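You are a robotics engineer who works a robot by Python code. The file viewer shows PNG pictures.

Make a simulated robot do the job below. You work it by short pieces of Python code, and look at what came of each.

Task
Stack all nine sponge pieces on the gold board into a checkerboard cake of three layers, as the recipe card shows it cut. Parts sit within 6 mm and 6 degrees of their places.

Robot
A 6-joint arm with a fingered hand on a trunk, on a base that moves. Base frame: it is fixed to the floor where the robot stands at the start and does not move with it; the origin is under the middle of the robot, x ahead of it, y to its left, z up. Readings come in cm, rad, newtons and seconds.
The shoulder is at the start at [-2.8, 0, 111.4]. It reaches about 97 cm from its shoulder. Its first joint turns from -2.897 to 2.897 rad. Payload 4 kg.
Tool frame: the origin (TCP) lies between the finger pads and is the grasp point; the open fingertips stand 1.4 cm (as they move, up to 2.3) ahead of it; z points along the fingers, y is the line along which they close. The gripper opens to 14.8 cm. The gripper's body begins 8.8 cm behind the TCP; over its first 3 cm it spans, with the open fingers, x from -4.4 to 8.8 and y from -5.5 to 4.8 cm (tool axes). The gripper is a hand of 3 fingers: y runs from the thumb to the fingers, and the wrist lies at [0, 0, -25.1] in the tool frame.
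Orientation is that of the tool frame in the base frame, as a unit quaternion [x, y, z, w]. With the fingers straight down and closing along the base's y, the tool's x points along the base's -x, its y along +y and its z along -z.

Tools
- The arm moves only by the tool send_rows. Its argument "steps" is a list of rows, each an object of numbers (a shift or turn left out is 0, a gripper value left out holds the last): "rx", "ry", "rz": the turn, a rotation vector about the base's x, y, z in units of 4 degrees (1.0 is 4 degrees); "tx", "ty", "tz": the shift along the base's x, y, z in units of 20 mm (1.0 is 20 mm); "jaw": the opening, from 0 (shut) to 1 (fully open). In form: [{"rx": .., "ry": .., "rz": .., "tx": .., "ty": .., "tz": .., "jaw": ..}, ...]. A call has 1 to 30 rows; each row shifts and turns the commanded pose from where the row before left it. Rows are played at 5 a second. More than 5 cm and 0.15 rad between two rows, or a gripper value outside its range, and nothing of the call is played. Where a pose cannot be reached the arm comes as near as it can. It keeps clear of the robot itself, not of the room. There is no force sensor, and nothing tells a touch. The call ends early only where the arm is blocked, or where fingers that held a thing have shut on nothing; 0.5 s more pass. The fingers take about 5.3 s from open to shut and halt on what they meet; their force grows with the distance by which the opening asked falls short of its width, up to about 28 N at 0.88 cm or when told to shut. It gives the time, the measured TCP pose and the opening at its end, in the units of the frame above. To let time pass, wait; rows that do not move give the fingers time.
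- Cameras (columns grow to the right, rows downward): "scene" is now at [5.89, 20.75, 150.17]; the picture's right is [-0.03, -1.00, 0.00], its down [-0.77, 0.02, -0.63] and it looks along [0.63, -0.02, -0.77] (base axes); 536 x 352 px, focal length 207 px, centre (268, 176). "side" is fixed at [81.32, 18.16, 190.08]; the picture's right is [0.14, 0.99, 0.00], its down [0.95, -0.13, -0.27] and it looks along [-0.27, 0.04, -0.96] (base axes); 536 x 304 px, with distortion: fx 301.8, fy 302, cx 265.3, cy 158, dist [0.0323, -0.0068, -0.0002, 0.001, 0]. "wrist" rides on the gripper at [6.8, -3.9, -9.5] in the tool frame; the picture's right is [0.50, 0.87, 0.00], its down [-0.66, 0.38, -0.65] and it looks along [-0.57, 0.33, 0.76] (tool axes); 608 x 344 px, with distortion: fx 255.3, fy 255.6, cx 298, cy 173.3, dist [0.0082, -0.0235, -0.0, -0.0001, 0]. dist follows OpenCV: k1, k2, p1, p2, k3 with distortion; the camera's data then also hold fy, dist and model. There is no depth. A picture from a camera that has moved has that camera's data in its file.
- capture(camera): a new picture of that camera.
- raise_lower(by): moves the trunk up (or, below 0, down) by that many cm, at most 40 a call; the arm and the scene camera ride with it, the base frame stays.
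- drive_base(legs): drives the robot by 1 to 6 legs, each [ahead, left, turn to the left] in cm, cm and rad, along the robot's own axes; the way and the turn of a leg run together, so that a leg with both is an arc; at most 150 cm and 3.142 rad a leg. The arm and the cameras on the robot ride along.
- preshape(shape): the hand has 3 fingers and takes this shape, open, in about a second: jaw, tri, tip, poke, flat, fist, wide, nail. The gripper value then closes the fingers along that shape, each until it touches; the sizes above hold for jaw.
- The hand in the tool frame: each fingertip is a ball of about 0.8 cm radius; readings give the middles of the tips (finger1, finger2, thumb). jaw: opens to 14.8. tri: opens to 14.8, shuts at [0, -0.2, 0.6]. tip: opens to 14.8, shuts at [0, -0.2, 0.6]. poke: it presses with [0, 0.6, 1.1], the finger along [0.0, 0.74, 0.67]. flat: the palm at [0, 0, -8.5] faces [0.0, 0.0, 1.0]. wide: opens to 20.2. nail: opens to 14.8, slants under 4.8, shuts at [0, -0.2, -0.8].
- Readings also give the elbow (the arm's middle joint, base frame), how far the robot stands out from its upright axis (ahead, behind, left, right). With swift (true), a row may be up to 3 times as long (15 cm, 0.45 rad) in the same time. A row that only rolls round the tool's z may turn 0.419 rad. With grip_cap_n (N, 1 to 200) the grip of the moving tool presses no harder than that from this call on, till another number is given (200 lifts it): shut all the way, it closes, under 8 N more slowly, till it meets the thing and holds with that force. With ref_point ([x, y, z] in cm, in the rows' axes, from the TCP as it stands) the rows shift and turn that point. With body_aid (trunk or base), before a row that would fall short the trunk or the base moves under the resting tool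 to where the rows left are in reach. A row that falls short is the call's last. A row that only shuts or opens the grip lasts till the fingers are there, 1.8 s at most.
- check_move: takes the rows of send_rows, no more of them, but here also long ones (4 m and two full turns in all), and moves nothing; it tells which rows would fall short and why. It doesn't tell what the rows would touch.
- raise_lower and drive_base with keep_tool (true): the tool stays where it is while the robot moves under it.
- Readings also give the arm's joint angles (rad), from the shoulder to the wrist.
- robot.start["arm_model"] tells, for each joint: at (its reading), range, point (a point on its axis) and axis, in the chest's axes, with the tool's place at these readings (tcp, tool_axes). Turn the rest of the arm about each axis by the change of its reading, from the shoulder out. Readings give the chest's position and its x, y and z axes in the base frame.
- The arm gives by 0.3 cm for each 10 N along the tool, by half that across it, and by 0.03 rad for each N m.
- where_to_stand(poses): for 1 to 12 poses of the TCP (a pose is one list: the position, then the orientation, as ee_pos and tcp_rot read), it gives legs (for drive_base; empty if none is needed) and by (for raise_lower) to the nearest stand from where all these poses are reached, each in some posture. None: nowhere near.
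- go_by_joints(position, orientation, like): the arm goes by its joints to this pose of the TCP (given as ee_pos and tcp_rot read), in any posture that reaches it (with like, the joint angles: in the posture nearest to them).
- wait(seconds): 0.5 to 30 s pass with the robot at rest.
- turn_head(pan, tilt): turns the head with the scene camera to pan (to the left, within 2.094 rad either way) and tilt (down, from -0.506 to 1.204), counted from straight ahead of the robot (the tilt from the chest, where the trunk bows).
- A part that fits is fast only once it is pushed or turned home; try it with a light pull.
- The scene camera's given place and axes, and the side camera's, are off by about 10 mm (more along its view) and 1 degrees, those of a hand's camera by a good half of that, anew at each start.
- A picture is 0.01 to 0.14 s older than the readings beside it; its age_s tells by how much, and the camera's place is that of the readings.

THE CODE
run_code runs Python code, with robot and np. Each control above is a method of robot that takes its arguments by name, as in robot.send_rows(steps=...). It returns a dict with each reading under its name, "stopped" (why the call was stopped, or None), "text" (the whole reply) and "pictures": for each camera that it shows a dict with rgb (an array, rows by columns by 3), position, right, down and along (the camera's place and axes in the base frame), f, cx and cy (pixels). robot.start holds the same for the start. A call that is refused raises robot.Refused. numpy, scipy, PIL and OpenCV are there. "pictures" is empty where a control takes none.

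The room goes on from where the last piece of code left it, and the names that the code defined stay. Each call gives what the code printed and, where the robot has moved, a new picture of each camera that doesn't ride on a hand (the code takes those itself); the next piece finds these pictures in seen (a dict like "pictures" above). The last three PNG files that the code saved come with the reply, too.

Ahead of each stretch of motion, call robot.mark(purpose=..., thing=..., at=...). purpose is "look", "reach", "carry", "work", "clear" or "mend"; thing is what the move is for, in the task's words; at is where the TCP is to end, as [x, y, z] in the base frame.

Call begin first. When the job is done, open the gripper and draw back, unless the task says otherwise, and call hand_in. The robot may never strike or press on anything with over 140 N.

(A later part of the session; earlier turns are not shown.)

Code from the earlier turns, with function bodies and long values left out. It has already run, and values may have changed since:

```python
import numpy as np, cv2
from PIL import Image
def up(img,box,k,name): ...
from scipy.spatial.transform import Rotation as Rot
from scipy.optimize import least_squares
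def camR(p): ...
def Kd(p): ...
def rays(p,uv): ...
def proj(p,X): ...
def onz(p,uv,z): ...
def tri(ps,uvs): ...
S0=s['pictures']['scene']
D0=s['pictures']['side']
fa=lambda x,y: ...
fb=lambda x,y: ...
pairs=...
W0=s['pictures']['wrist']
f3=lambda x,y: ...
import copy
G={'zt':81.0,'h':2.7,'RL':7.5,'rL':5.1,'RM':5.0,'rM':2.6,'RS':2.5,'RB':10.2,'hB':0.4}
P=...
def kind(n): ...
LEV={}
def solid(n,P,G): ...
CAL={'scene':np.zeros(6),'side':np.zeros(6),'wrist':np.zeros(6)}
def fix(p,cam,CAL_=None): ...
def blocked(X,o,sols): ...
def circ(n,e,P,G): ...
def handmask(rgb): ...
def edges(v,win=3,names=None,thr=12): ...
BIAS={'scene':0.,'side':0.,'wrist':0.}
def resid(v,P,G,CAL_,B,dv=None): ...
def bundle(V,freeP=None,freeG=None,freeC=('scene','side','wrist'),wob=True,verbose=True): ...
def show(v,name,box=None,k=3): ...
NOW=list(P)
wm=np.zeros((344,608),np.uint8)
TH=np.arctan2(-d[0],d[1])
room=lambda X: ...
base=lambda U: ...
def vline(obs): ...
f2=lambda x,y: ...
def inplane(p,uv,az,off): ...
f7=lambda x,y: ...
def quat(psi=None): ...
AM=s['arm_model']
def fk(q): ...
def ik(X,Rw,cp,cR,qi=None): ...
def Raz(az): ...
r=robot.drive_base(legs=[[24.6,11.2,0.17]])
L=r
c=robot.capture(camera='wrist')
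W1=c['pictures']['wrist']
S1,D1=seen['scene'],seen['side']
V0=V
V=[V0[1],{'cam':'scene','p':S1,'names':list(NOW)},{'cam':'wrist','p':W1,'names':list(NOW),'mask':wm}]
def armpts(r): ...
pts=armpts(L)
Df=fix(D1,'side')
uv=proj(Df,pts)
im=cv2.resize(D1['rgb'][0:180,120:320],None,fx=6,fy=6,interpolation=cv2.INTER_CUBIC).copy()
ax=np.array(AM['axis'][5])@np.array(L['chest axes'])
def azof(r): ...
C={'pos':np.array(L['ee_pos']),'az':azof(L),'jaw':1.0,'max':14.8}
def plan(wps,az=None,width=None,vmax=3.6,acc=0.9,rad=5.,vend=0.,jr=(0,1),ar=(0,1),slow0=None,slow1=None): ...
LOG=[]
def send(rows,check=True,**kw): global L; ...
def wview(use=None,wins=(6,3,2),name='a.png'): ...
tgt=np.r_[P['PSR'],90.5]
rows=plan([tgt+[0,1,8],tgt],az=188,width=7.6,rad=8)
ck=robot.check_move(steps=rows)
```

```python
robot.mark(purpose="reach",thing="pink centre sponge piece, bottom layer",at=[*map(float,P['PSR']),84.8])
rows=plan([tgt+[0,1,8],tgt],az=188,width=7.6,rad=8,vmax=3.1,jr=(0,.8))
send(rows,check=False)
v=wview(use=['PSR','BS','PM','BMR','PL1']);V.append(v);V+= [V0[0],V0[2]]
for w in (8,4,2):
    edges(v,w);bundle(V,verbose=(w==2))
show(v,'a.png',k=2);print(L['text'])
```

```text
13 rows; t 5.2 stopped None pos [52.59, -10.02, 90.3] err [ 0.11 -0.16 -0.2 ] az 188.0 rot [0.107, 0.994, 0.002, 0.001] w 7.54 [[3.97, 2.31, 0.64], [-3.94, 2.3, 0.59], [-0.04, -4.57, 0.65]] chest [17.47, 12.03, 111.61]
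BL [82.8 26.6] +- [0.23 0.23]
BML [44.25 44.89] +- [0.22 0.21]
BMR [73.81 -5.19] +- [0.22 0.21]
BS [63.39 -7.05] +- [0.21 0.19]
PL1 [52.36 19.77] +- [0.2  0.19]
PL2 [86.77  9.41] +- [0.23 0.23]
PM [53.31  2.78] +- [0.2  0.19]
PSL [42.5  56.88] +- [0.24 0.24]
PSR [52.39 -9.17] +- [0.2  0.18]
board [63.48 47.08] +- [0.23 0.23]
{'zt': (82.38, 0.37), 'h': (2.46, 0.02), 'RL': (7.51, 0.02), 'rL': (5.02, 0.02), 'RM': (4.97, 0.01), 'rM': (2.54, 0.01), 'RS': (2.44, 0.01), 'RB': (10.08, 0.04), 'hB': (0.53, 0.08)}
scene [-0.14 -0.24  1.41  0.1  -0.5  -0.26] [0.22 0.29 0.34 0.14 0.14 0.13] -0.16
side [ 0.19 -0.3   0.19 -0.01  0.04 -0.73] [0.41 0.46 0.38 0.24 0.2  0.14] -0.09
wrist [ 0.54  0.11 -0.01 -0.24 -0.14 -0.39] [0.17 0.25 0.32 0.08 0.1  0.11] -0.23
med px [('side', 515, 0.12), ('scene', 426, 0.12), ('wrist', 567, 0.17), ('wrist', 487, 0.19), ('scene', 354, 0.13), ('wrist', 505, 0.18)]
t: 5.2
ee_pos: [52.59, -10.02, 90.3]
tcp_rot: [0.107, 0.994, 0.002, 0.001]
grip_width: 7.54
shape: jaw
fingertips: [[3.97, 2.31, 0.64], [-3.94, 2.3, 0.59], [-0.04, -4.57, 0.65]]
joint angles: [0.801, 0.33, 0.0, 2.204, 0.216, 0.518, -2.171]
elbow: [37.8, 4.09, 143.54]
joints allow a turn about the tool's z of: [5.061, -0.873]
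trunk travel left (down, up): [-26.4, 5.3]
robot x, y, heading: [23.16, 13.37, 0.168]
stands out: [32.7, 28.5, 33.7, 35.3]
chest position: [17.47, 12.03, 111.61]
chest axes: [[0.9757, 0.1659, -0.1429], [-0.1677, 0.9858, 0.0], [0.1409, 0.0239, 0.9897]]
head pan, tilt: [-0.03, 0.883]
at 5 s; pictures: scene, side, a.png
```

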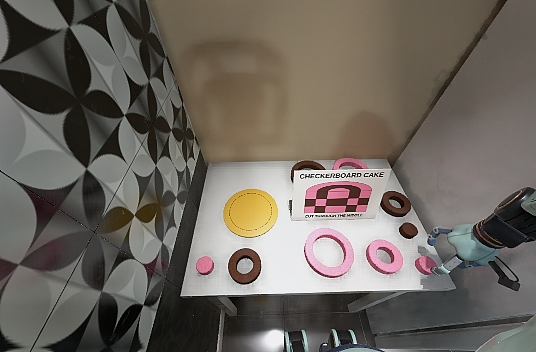

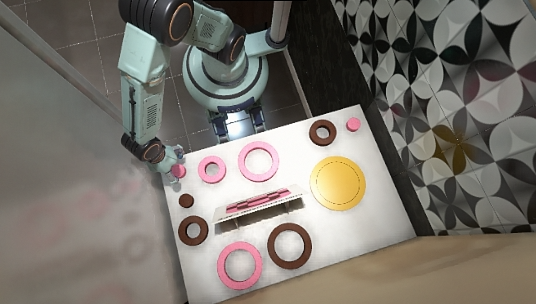

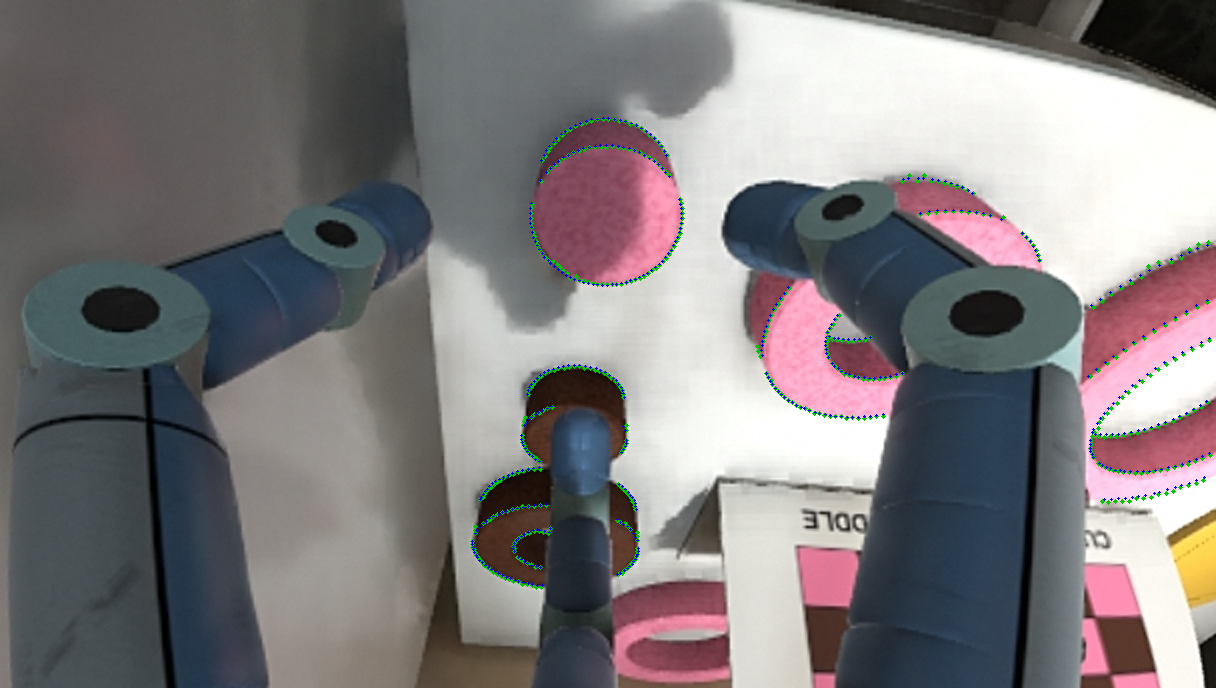

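```python
def tips(r): return np.array(r['fingertips'])@Rot.from_quat(r['tcp_rot']).as_matrix().T+np.array(r['ee_pos'])
def showtips(v,name,box=(120,60,470,280),k=4):
    p=fix(v['p'],'wrist');x0,y0,x1,y1=box
    c=cv2.resize(p['rgb'][y0:y1,x0:x1],None,fx=k,fy=k,interpolation=cv2.INTER_CUBIC).copy()
    for t in tips(v['L']):
        d=t-p['position'];d/=np.linalg.norm(d);a=np.cross(d,[1,0,0]);a/=np.linalg.norm(a);b=np.cross(d,a)
        for q in proj(p,[t+.8*(np.cos(x)*a+np.sin(x)*b) for x in np.linspace(0,6.28,50)]+[t]):
            cv2.circle(c,(int((q[0]-x0+.5)*k),int((q[1]-y0+.5)*k)),1,(255,255,0),-1)
    Image.fromarray(c).save(name)
showtips(v,'a.png')
print({a:b for a,b in v['p'].items() if a!='rgb'})
Rt=Rot.from_quat(L['tcp_rot']).as_matrix();print((v['p']['position']-L['ee_pos'])@Rt, camR(v['p']).T@Rt)
up(seen['scene']['rgb'],(390,170,536,310),7,'b.png')
```

```text
{'position': array([ 45.07, -12.34,  99.88]), 'right': array([-0.302 ,  0.9533,  0.0032]), 'down': array([0.7202, 0.226 , 0.6559]), 'along': array([ 0.6245,  0.2003, -0.7549]), 'f': 255.3, 'cx': 298.0, 'cy': 173.3, 'fy': 255.6, 'dist': array([ 0.0082, -0.0235, -0.    , -0.0001,  0.    ]), 'model': 'radial', 'age_s': 0.089}
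[ 6.83898948 -3.82708073 -9.60681404] [[ 4.97965126e-01  8.67194180e-01 -3.41827732e-04]
 [-6.56623480e-01  3.76843578e-01 -6.53301901e-01]
 [-5.66383851e-01  3.25451368e-01  7.57155922e-01]]
at 5 s; pictures: a.png, b.png
```

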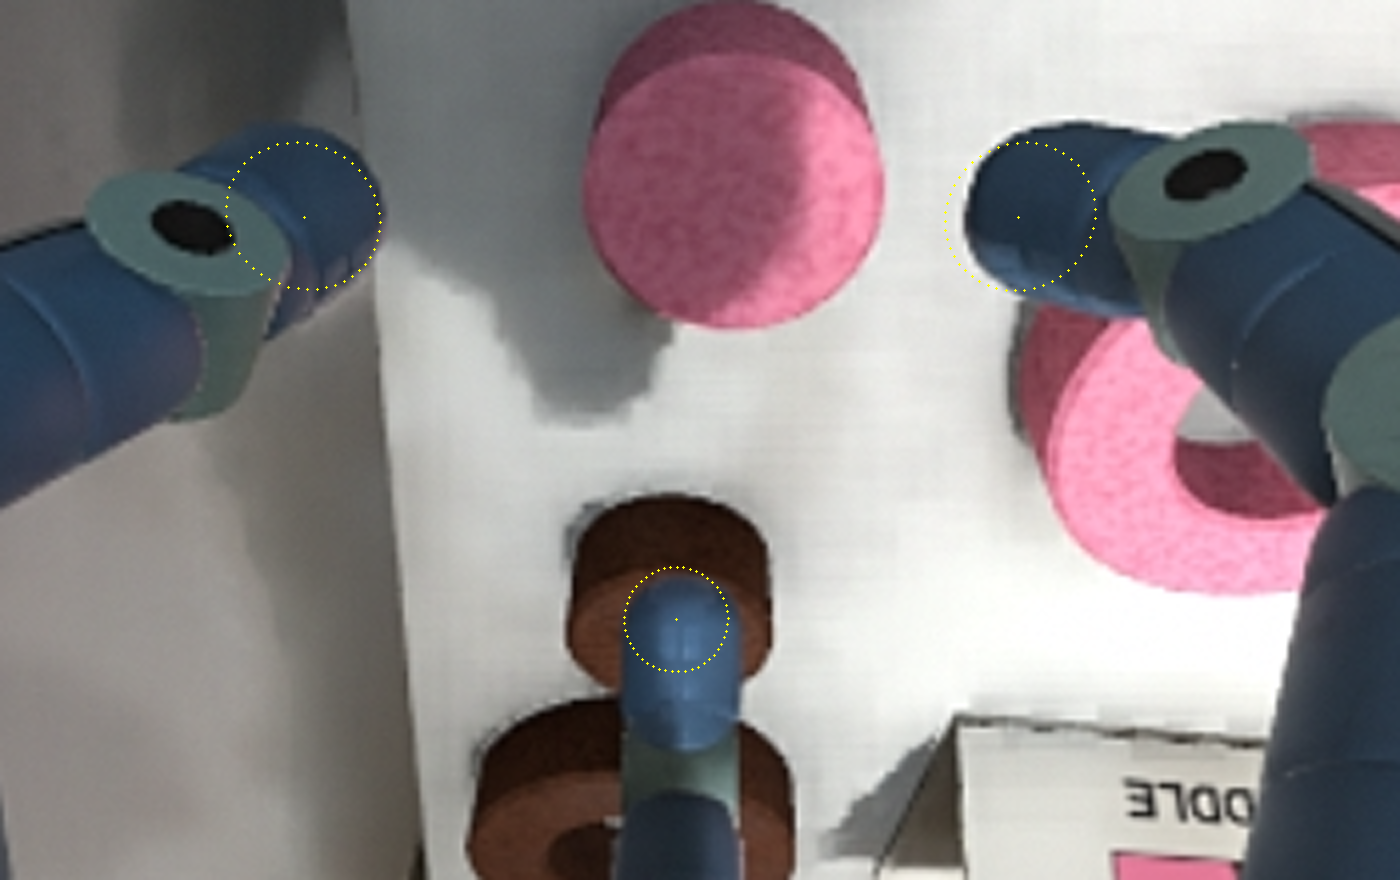

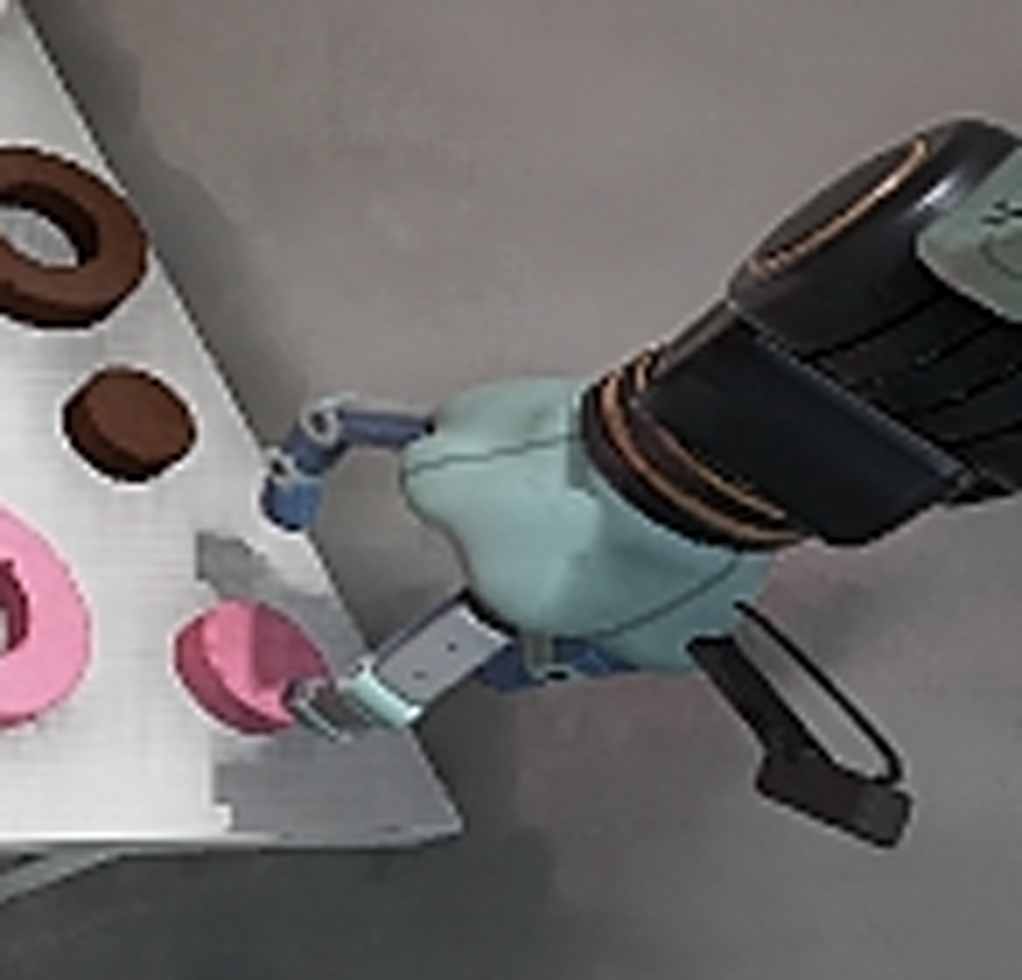

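```python
C['pos']=C['pos']+0.7*(np.array(L['ee_pos'])-C['pos'])
g=np.r_[P['PSR'],84.4]
send(plan([g+[0,0,3],g],vmax=2,acc=.6),check=False)
v=wview(use=['PSR','BS','PM','BMR','PL1']);V.append(v)
for w in (8,4,2):
    edges(v,w);bundle(V,verbose=(w==2))
show(v,'a.png',k=2)
```

```text
7 rows; t 6.9 stopped None pos [52.24, -9.13, 84.43] err [-0.15  0.04  0.03] az 188.0 rot [0.107, 0.994, 0.002, 0.0] w 7.54 [[3.97, 2.31, 0.64], [-3.94, 2.3, 0.59], [-0.04, -4.57, 0.65]] chest [17.47, 12.03, 111.61]
BL [83.03 26.62] +- [0.22 0.22]
BML [44.38 44.94] +- [0.21 0.2 ]
BMR [74.04 -5.25] +- [0.2  0.19]
BS [63.59 -7.12] +- [0.19 0.18]
PL1 [52.51 19.77] +- [0.19 0.18]
PL2 [87.01  9.38] +- [0.21 0.21]
PM [53.48  2.74] +- [0.18 0.17]
PSL [42.63 56.95] +- [0.23 0.22]
PSR [52.55 -9.25] +- [0.18 0.17]
board [63.66 47.13] +- [0.22 0.22]
{'zt': (82.21, 0.37), 'h': (2.45, 0.02), 'RL': (7.53, 0.02), 'rL': (5.03, 0.01), 'RM': (4.98, 0.01), 'rM': (2.54, 0.01), 'RS': (2.45, 0.01), 'RB': (10.1, 0.04), 'hB': (0.5, 0.08)}
scene [-0.17 -0.26  1.48  0.11 -0.49 -0.28] [0.21 0.29 0.34 0.14 0.13 0.13] -0.16
side [ 0.22 -0.22  0.06 -0.07  0.03 -0.74] [0.41 0.46 0.37 0.24 0.2  0.14] -0.09
wrist [ 0.44  0.14  0.08 -0.22 -0.16 -0.41] [0.16 0.25 0.31 0.06 0.09 0.11] -0.22
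med px [('side', 515, 0.13), ('scene', 426, 0.12), ('wrist', 567, 0.18), ('wrist', 487, 0.2), ('scene', 354, 0.13), ('wrist', 505, 0.18), ('wrist', 327, 0.28)]
at 7 s; pictures: scene, side, a.png
```

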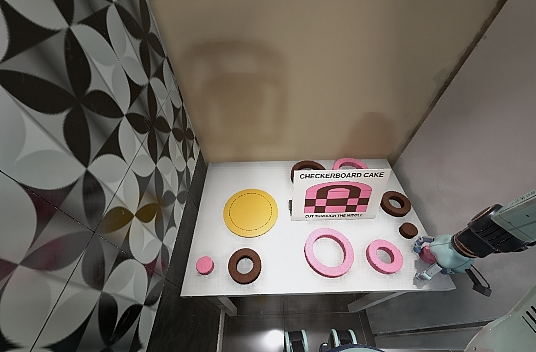

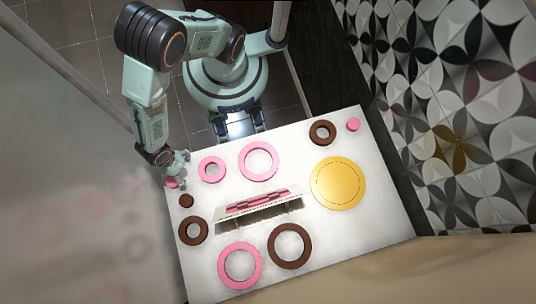

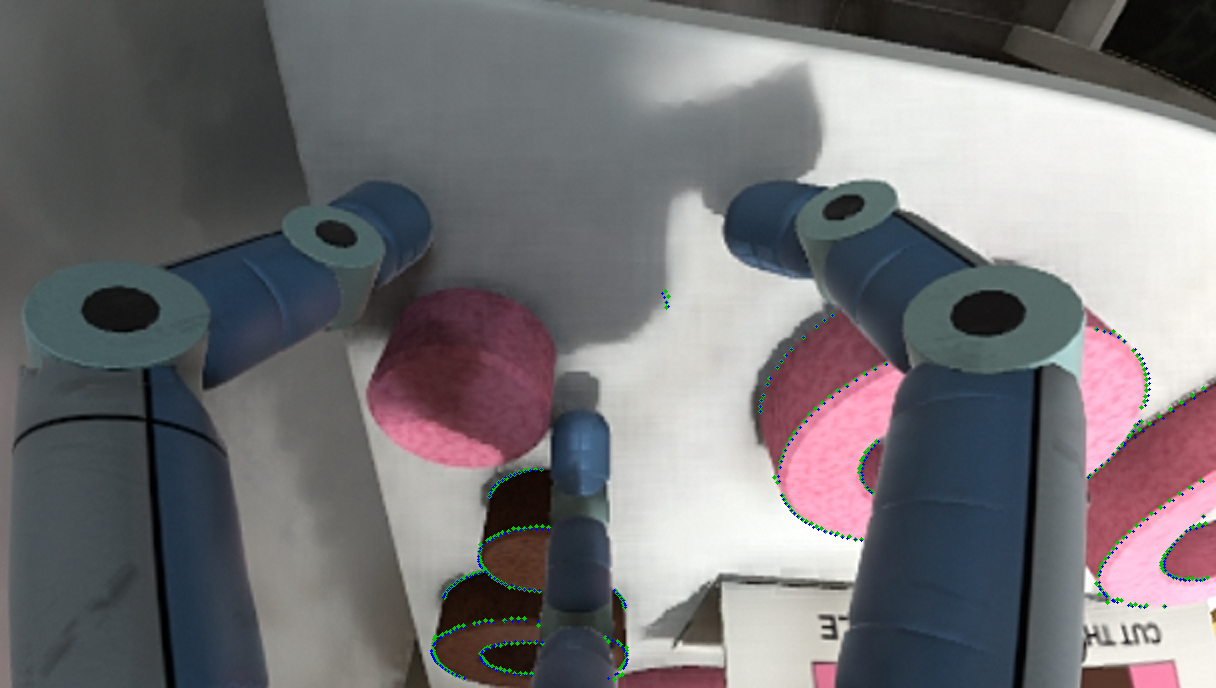

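```python
v['use']=['BS','PM','BMR','PL1'];edges(v,2)
v2=wview(use=['PSR'])
p=fix(v2['p'],'wrist')
P['PSRb']=onz(p,[f2(461,402)],G['zt']+G['h'])[0,:2];print(P['PSRb'])
NOW[NOW.index('PSR')]='PSRb';v2['names']=list(NOW);v2['use']=['PSRb']
for w in (8,4,2):
    edges(v2,w,thr=7);bundle([v2],freeG=[],freeC=(),wob=False,verbose=(w==2))
print(room(np.r_[P['PSRb'],0]),P['PSRb']-P['PSR'])
show(v2,'a.png',k=2)
up(seen['scene']['rgb'],(360,170,506,310),7,'b.png');up(seen['side']['rgb'],(130,120,260,260),7,'c.png')
print(room(tips(L)))
```

```text
[ 55.60237834 -11.32006884]
PSRb [ 56.07 -11.29] +- [0.01 0.01]
{}
med px [('wrist', 114, 0.33)]
[ 53.35858509 -20.59847911   0.        ] [ 3.51644696 -2.04282598]
[[ 47.13343296 -14.18967696  83.80089441]
 [ 54.46307334 -17.16371511  83.84746702]
 [ 48.27262289 -22.07100417  83.76180846]]
at 7 s; pictures: a.png, b.png, c.png
```

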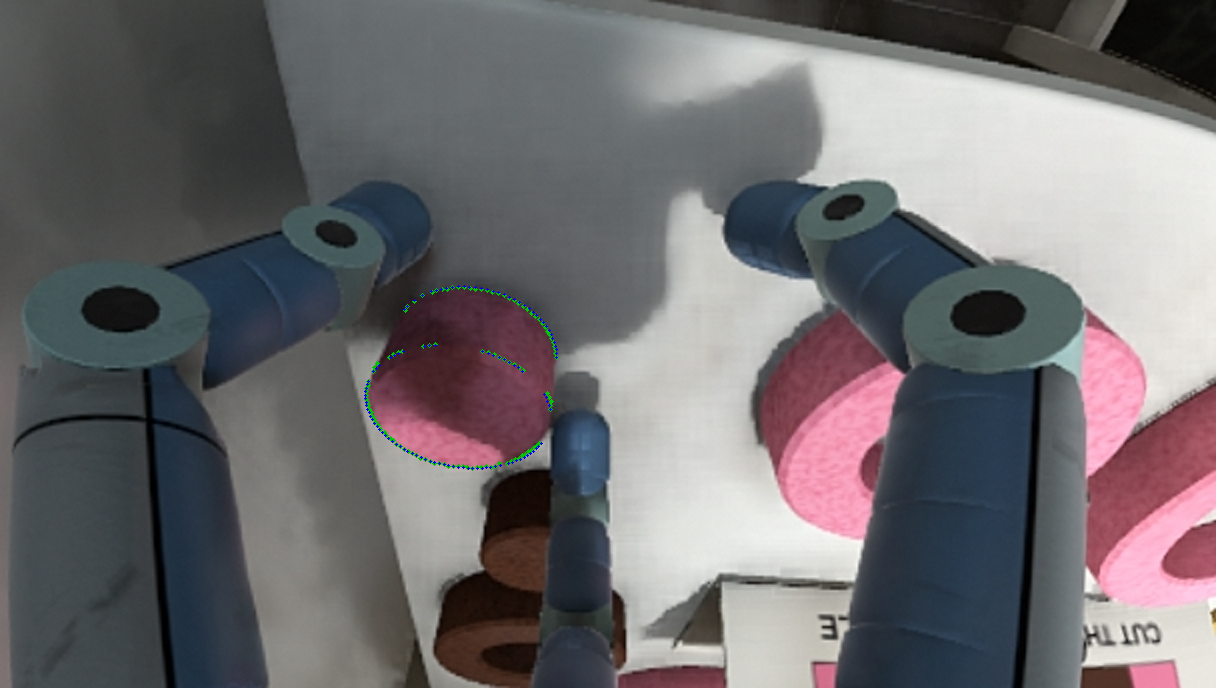

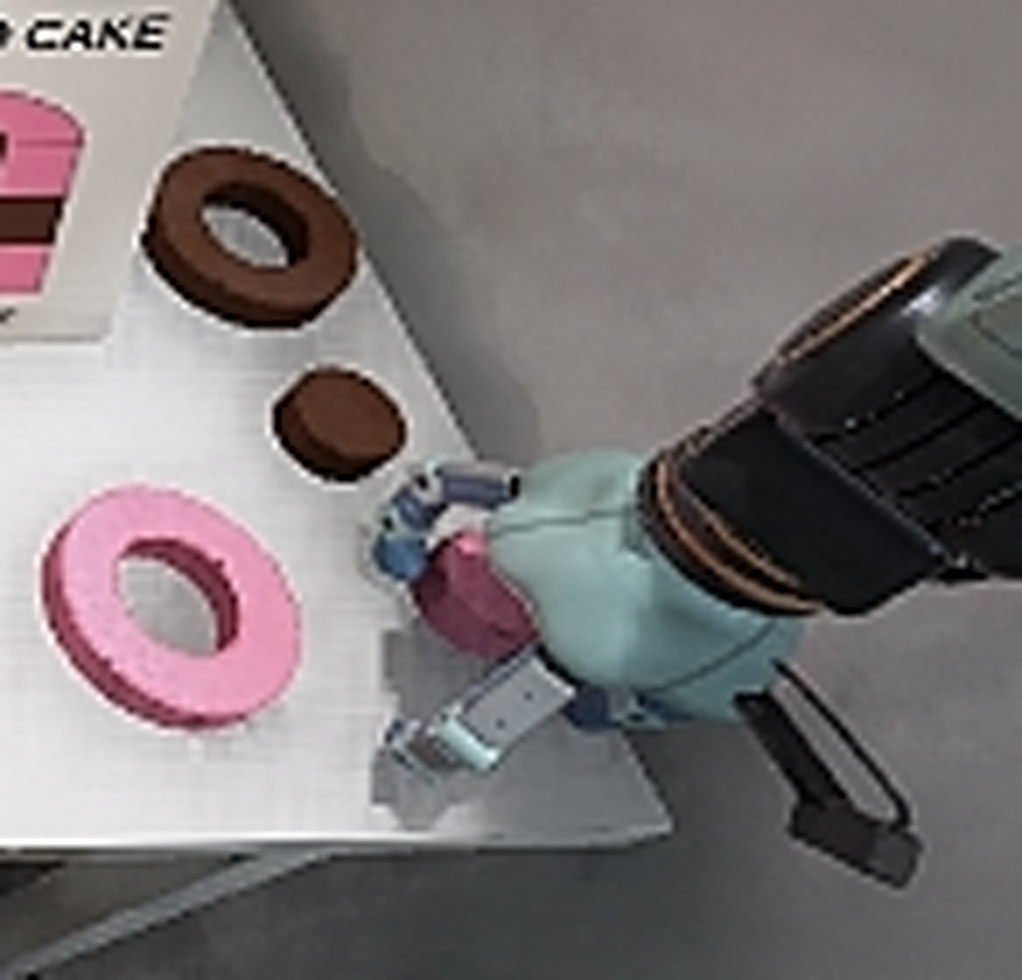

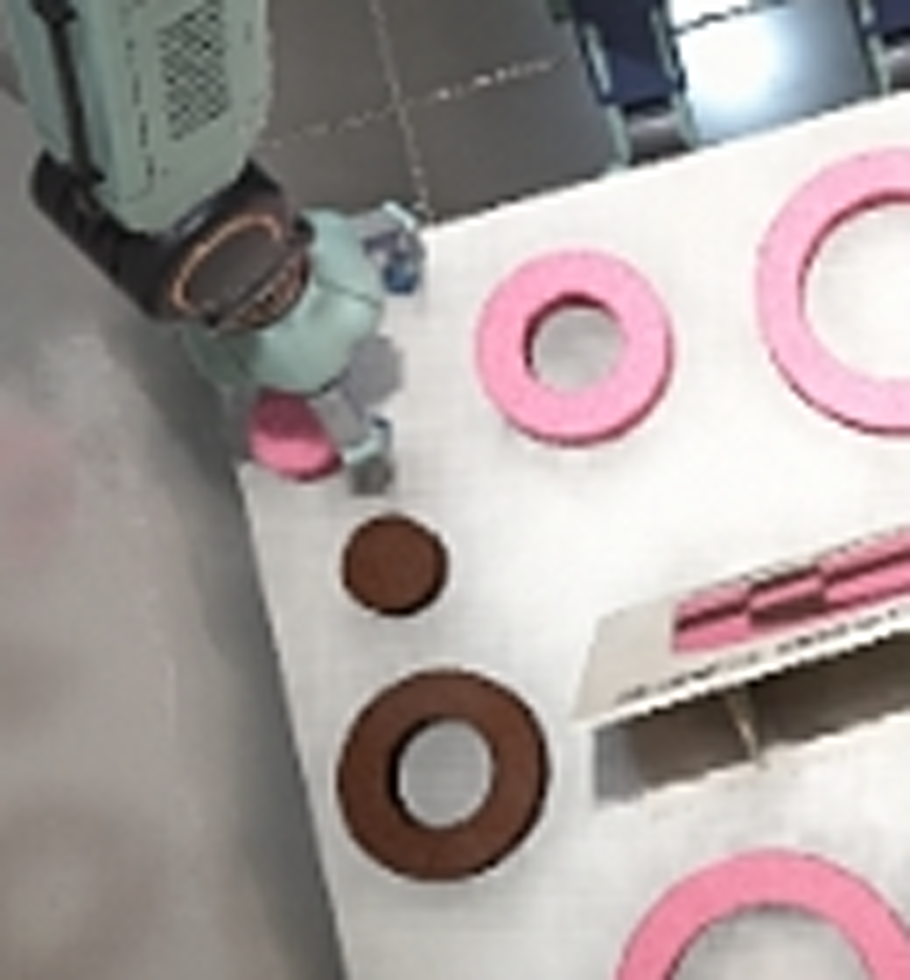

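```python
Sf,Df,Wf,S1f,W1f=fix(S0,'scene'),fix(D0,'side'),fix(W0,'wrist'),fix(S1,'scene'),fix(W1,'wrist')
W2f=fix(V[3]['p'],'wrist')
f4=lambda x,y:(150+(x+.5)/4-.5,120+(y+.5)/4-.5)
print('mirror PSR',room(onz(Df,[f3(378,557)],83.8))[0],room(np.r_[P['PSR'],0]))
print('mirror BMR',room(onz(Df,[f3(410,742)],83.8))[0],room(np.r_[P['BMR'],0]))
print('mirror table edge',room(onz(Df,[f3(438,505),f3(465,640),f3(475,485),f3(515,680)],G['zt'])))
print('back-right corner',vline([(Sf,f3(1072,5)),(Sf,f3(985,350)),(Wf,f2(312,680)),(Wf,f2(375,510)),(S1f,f4(1088,5)),(W2f,f2(408,680)),(W2f,f2(445,548))]))
print('floor line',room(onz(S1f,[f4(866,815),f4(880,860)],0)),room(onz(Sf,[f3(1015,862),f3(975,790)],0)))
print('back-left corner',vline([(Sf,f3(258,10)),(Sf,f3(455,385)),(Df,f3(1590,697)),(Df,f3(1302,707)),(S1f,f4(150,5))]))
T={k:tri([Sf,Df],[fa(*a),fb(*b)])[0] for k,(a,b) in pairs.items()}
for k in ('tFL','tFR','cardTL','cardTR','cardBL','cardBR'): print(k,room(T[k]).round(1))
CARD=np.array([T[k] for k in ('cardTL','cardTR','cardBR','cardBL')])
pts=armpts(L);Dn=fix(seen['side'],'side');print(room(pts).round(1))
im=cv2.resize(seen['side']['rgb'][100:220,100:220],None,fx=8,fy=8,interpolation=cv2.INTER_CUBIC).copy()
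pw=room(np.array(L['ee_pos']))+[0,0,25.1]
for dw in (0,-4,-6,-8):
  for du in np.arange(-8,8.1,1):
    q=proj(Dn,base(pw+[du,dw,0]))[0];cv2.circle(im,(int((q[0]-100+.5)*8),int((q[1]-100+.5)*8)),2,(255,255,0) if du else (255,0,0),-1)
Image.fromarray(im).save('a.png')
e=np.clip((D0['rgb'].astype(float)-90)*3,0,255).astype(np.uint8);up(e,(60,130,220,304),6,'b.png')
```

```text
mirror PSR [ 50.15733539 -36.80784409  83.8       ] [ 50.23766488 -17.99110607   0.        ]
mirror BMR [ 71.95491661 -36.91892376  83.8       ] [ 72.08584807 -17.68090431   0.        ]
mirror table edge [[ 45.39837835 -29.4176788   82.2118763 ]
 [ 62.35734782 -29.44146156  82.2118763 ]
 [ 44.20672349 -24.63553407  82.2118763 ]
 [ 68.53992579 -24.82045403  82.2118763 ]]
back-right corner (array([ 94.1, -27.6]), array([ 0.1,  0.2, -0.4, -0.5, -0.3,  0.7,  0.2]))
floor line [[ 41.32337776 -27.52720002   0.        ]
 [ 36.06451622 -27.83033467   0.        ]] [[ 31.17288135 -30.16029511   0.        ]
 [ 46.98720775 -27.07802719   0.        ]]
back-left corner (array([96.6, 57.6]), array([ 0.5,  0.1,  0. , -0. , -0.6]))
tFL [43.9 54.8 82.2]
tFR [ 44.3 -24.6  82.3]
cardTL [ 73.4  21.2 101.4]
cardTR [ 73.6  -8.8 101.4]
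cardBL [66.7 21.2 82.3]
cardBR [66.8 -8.7 82.1]
[[ 19.8   8.9  94.6]
 [ 22.2   8.9 111.2]
 [ 27.2   5.4 120.6]
 [ 41.1  -5.2 140.5]
 [ 45.7 -10.9 131.4]
 [ 49.8 -17.9 109.4]
 [ 49.9 -17.9 102.4]]
at 7 s; pictures: a.png, b.png
```

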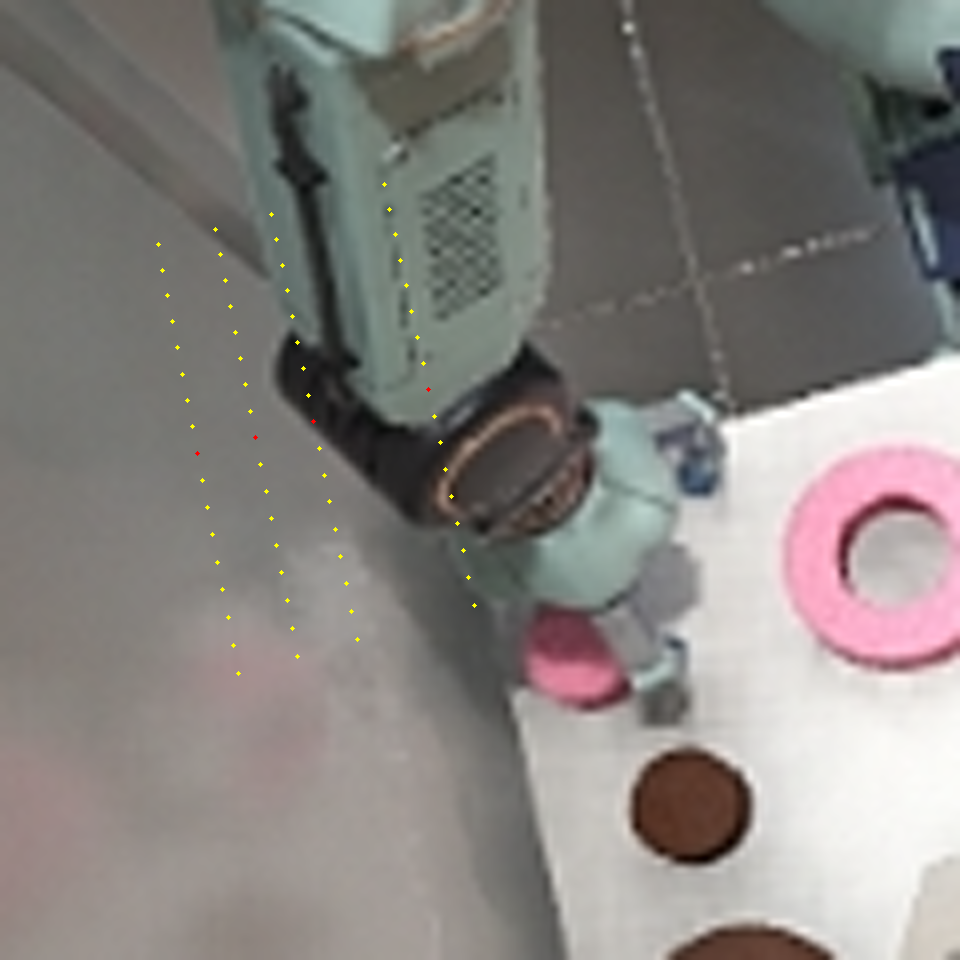

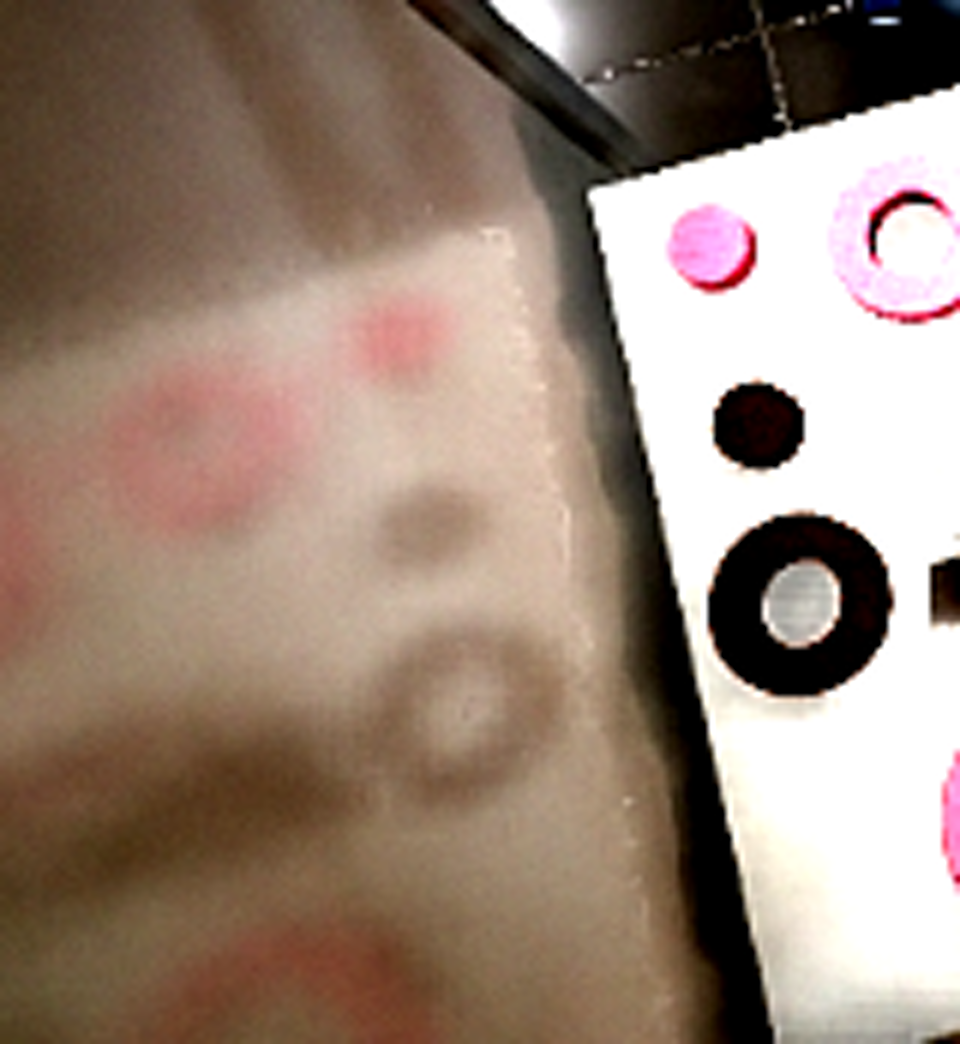

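```python
def sweep(rows,names=None,extra=0):
    pos=C['pos'].copy();az=C['az'];jw=C['jaw'];best={}
    def put(k,d): best[k]=min(best.get(k,99),round(float(d),2))
    cu=room(CARD);A_,B_=cu[3],cu[0]
    gs=np.array([cu[3]+(cu[0]-cu[3])*a+(cu[2]-cu[3])*b for a in np.linspace(0,1,41) for b in np.linspace(0,1,61)]+
        [[76.4+(71.5-76.4)*a,w,82.2+14*a] for a in np.linspace(0,1,30) for w in (-3.0,15.4)])
    for q in rows:
        j1=q.get('jaw',jw);dj=(j1-jw)/4
        for k in range(4):
            pos=pos+.5*np.array([q.get('tx',0),q.get('ty',0),q.get('tz',0)]);az+=q.get('rz',0);jw+=dj
            U=room(pos);rt=jw*C['max']/2+.8;balls=[]
            for a in np.radians([az-180,az-60,az+60]):
                e=np.array([np.cos(a),np.sin(a),0])
                balls+=[(U+rt*e-[0,0,.6],.9),(U+np.interp(rt,[3,4.6,8.2,11],[4.6,5.8,8.1,9.8])*e+[0,0,1.3],1.),(U+np.interp(rt,[3,4.6,8.2,11],[6.5,6.8,7,8])*e+[0,0,4.7],1.2)]
            a=np.radians(az);balls+=[(U+[7.9*np.cos(a),7.9*np.sin(a),10.5],2.4),(U+[0,0,12],5.2),(U+[0,0,18],4.8),(U+[0,0,25],5.5)]
            for b,r_ in balls:
                put('wallR',b[1]+27.35-r_);put('wallL',57-b[1]-r_);put('wallB',96.6-b[0]-r_);put('card',np.linalg.norm(gs-b,axis=1).min()-r_)
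                for n in (names or NOW):
                    c,R,r,z0,z1=solid(n,P,G);d=np.linalg.norm(base(b)[:2]-c)
                    put(n,np.hypot(max(d-R,r-d,0),max(b[2]-z1,0))-r_)
    return {k:d for k,d in best.items() if d<3}
g=np.r_[P['PSRb'],84.35]
rows=plan([base([52.9,-18.2,84.4]),g],az=156,vmax=1.2,acc=.4,rad=2)
sw=sweep(rows);print(len(rows),sw)
if min(sw.values())>.15:
    robot.mark(purpose="mend",thing="pink centre sponge piece, bottom layer",at=g.tolist())
    send(rows)
    v=wview(use=['PSRb','BS','PM','BMR']);V.append(v)
    for w in (8,4,2):
        edges(v,w);bundle(V,verbose=(w==2))
    show(v,'a.png',k=2)
```

```text
8 {'wallR': 1.25, 'PM': 1.49, 'PSRb': 0.14, 'BS': 0.5}
at 7 s; pictures: none, as the robot has not moved
```

```python
rows=plan([base([52.5,-17.8,84.4]),g],az=156,vmax=1.2,acc=.4,rad=2)
sw=sweep(rows);print(len(rows),sw)
if min(sw.values())>.15:
    robot.mark(purpose="mend",thing="pink centre sponge piece, bottom layer",at=g.tolist())
    send(rows)
    v=wview(use=['PSRb','BS','PM','BMR']);V.append(v)
    for w in (8,4,2):
        edges(v,w);bundle(V,verbose=(w==2))
    show(v,'a.png',k=2)
```

```text
8 {'wallR': 1.25, 'PM': 1.44, 'PSRb': 0.21, 'BS': 0.5}
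check: every row is in reach | fingertips at the last pose, as now bent (base frame): [[54.6, -6.8, 83.8], [60.4, -12.4, 83.8], [52.7, -14.6, 83.8]]
8 rows; t 8.9 stopped None pos [56.02, -11.24, 84.36] err [-0.05  0.05  0.01] az 155.7 rot [0.379, 0.925, 0.0, -0.001] w 7.54 [[3.97, 2.31, 0.64], [-3.94, 2.3, 0.59], [-0.04, -4.57, 0.65]] chest [17.47, 12.03, 111.61]
BL [82.92 26.86] +- [0.15 0.14]
BML [44.28 45.13] +- [0.15 0.13]
BMR [73.97 -4.99] +- [0.11 0.1 ]
BS [63.54 -6.88] +- [0.09 0.09]
PL1 [52.44 19.98] +- [0.11 0.1 ]
PL2 [86.93  9.65] +- [0.14 0.13]
PM [53.42  2.97] +- [0.09 0.08]
PSL [42.52 57.13] +- [0.18 0.16]
PSR [52.52 -9.  ] +- [0.08 0.08]
PSRb [ 56.05 -11.11] +- [0.09 0.08]
board [63.55 47.35] +- [0.17 0.14]
{'zt': (82.26, 0.36), 'h': (2.43, 0.01), 'RL': (7.51, 0.02), 'rL': (5.04, 0.01), 'RM': (4.97, 0.01), 'rM': (2.54, 0.01), 'RS': (2.45, 0.01), 'RB': (10.09, 0.04), 'hB': (0.47, 0.07)}
scene [-0.34 -0.22  1.46  0.11 -0.54 -0.33] [0.18 0.28 0.31 0.14 0.13 0.13] -0.14
side [ 0.34 -0.26  0.14 -0.04  0.07 -0.81] [0.4  0.45 0.37 0.23 0.2  0.13] -0.07
wrist [ 0.67  0.2   0.12 -0.21 -0.14 -0.46] [0.08 0.24 0.28 0.06 0.09 0.1 ] -0.15
med px [('side', 515, 0.12), ('scene', 426, 0.12), ('wrist', 567, 0.18), ('wrist', 487, 0.21), ('scene', 354, 0.13), ('wrist', 505, 0.18), ('wrist', 325, 0.27), ('wrist', 415, 0.23)]
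at 9 s; pictures: scene, side, a.png
```

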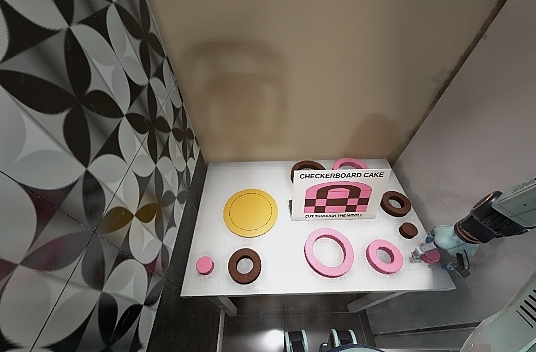

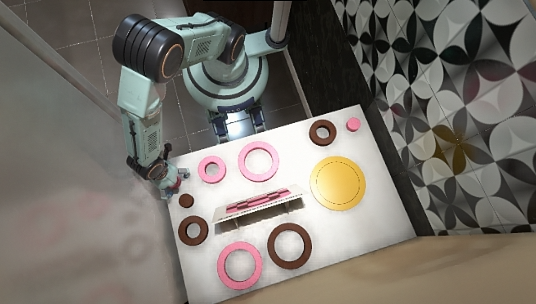

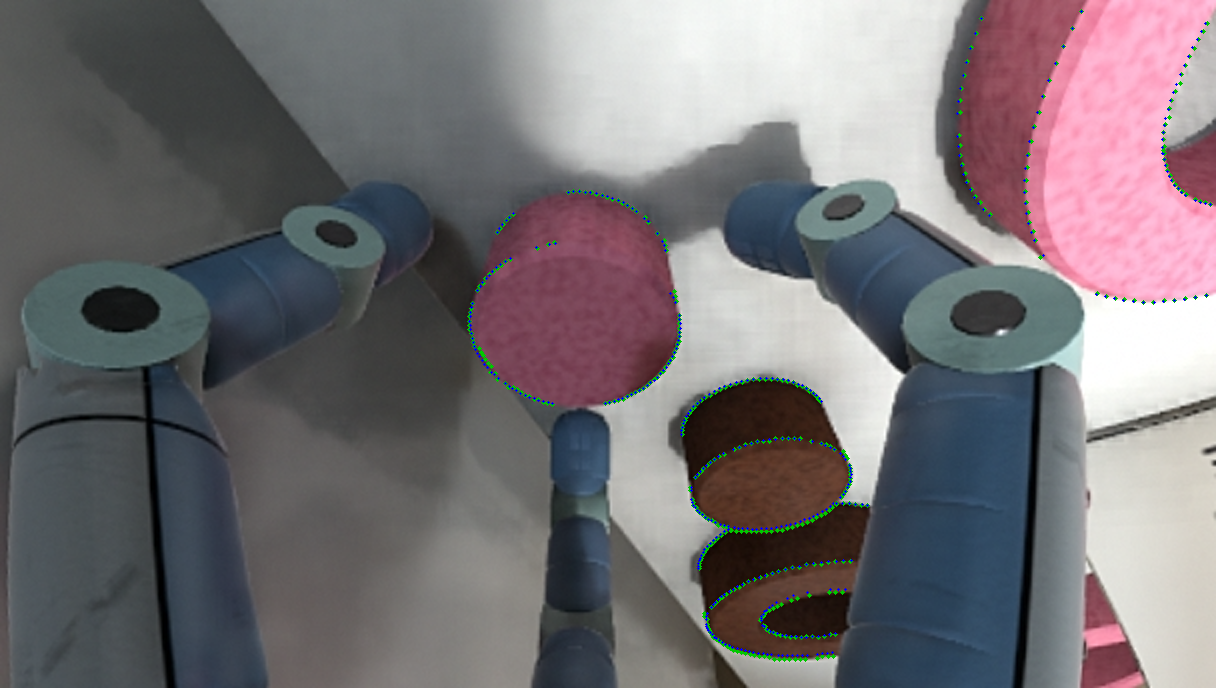

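```python
robot.mark(purpose="reach",thing="pink centre sponge piece, bottom layer",at=C['pos'].tolist())
send([{'jaw':0.0}],check=False,grip_cap_n=8)
vg=wview(use=['PSRb'],wins=(5,));show(vg,'a.png',k=2);showtips(vg,'b.png')
```

```text
1 rows; t 10.6 stopped None pos [56.01, -11.24, 84.35] err [-0.06  0.05  0.  ] az 156.0 rot [0.377, 0.926, 0.002, -0.001] w 4.28 [[2.67, 1.56, 0.58], [-2.82, 1.59, 0.61], [0.0, -2.64, 0.62]] chest [17.47, 12.03, 111.61]
at 11 s; pictures: scene, side, a.png, b.png
```

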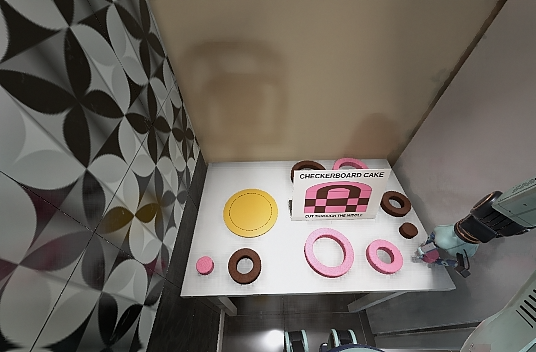

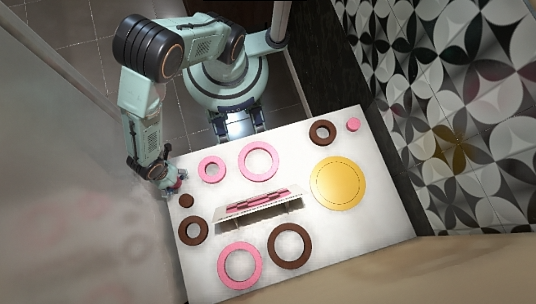

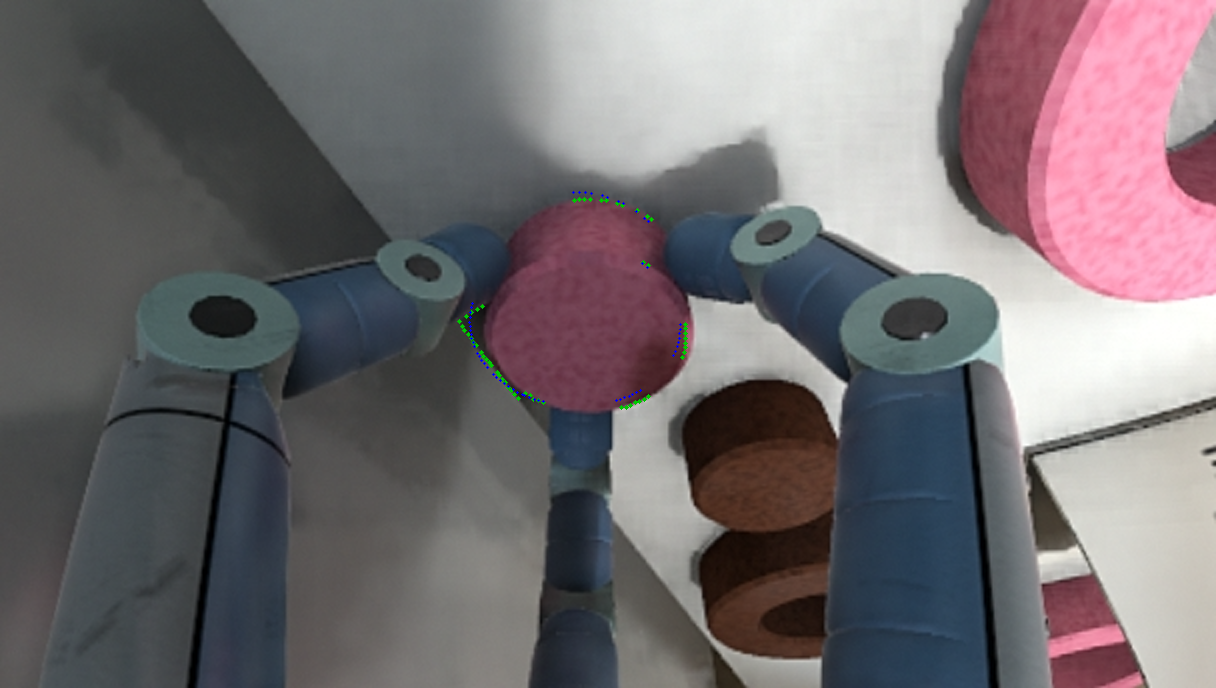

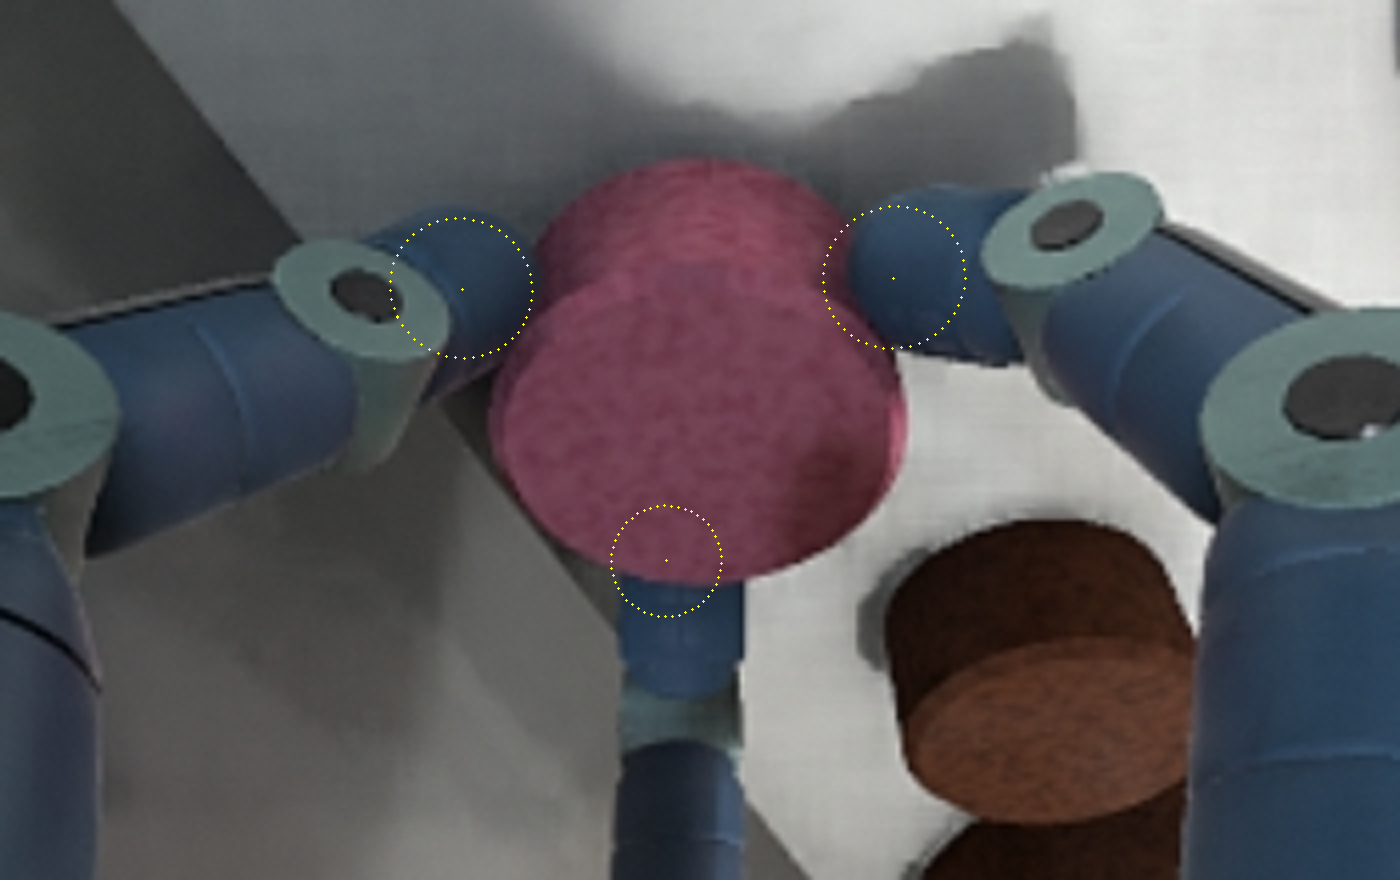

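```python
ZO={}
def solid(n,P,G):
    k=kind(n);c=np.array(P[n][:2])
    if k=='B': return c,G['RB'],0,G['zt'],G['zt']+G['hB']
    z0=ZO[n] if n in ZO else G['zt'] if n not in LEV else G['zt']+G['hB']+LEV[n]*G['h']
    return c,G['R'+k],G.get('r'+k,0),z0,z0+G['h']
def tipcentre(r):
    t=np.array(r['fingertips'])[:,:2];A=2*(t[1:]-t[0]);b=(t[1:]**2).sum(1)-(t[0]**2).sum();c=np.linalg.solve(A,b);return c,np.linalg.norm(t[0]-c)
def heldfit(v,k,x0,wins=(7,4,2),tilt=True,name=None,thr=7):
    p=fix(v['p'],'wrist');x=np.r_[x0,0,0][:5].astype(float);xs=x.copy();n='F'+k;P[n]=np.array([-500.,0.]);ZO[n]=0.
    CAL['id']=np.zeros(6);BIAS['id']=BIAS['wrist']
    def cam(x):
        Rp=Rot.from_rotvec(np.radians([x[3],x[4],0])).as_matrix();q=dict(p)
        q['position']=(p['position']-x[:3])@Rp+[-500,0,0];q['right'],q['down'],q['along']=(Rp.T@camR(p)).T;return q
    u={'cam':'id','names':[n],'mask':v.get('mask')}
    for w in wins:
        u['p']=cam(x);edges(u,w,thr=thr)
        def f(x):
            u['p']=cam(x);e=resid(u,P,G,CAL,BIAS)/.5
            return np.r_[np.sign(e)*np.sqrt(np.log1p(e*e))*.5,(x-xs)/np.array([1,1,.5,3 if tilt else .01,3 if tilt else .01])]
        x=least_squares(f,x).x
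    u['p']=cam(x);e=resid(u,P,G,CAL,BIAS)
    if name: show(u,name,k=2)
    print('held',x.round(2),'rel TCP',(x[:3]-v['L']['ee_pos']).round(2),'n',len(e),'med',np.median(np.abs(e)).round(2))
    return x
def heldguess(r,dz):
    c,_=tipcentre(r);return np.array(r['ee_pos'])+Rot.from_quat(r['tcp_rot']).apply([c[0],c[1],dz])
HZ=C['pos'][2]-G['zt'];print(tipcentre(L),HZ,heldguess(L,HZ)-L['ee_pos'])
xg=heldfit(vg,'S',heldguess(L,HZ),name='b.png')
NOW.remove('PSRb')
AZB=210
def tooloff(c,az): return Raz(az)@np.array([c[0],c[1],0])
dst=np.r_[P['board'],G['zt']+G['hB']+HZ]-tooloff(tipcentre(L)[0],AZB)
rows=plan([C['pos']+[0,0,7.5],base([56.5,2,92]),base([57.5,24,92]),dst+[0,0,7],dst+[0,0,2]],az=AZB,rad=7,ar=(.2,.9))
sw=sweep(rows);print(len(rows),sw,robot.check_move(steps=rows)['text'])
```

```text
(array([-0.0816362 ,  0.36057587]), np.float64(3.001686194557086)) 2.0943715254527575 [ 0.30955567  0.21035614 -2.09356086]
held [ 56.26 -10.83  82.32  -0.36   0.15] rel TCP [ 0.25  0.41 -2.03] n 102 med 0.23
24 {'wallR': 1.25, 'board': 2.59} every row is in reach
fingertips at the last pose, as now bent (base frame): [[60.4, 48.1, 86.3], [65.9, 49.0, 86.3], [63.8, 44.4, 86.3]]
at 11 s; pictures: scene, side, b.png
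```

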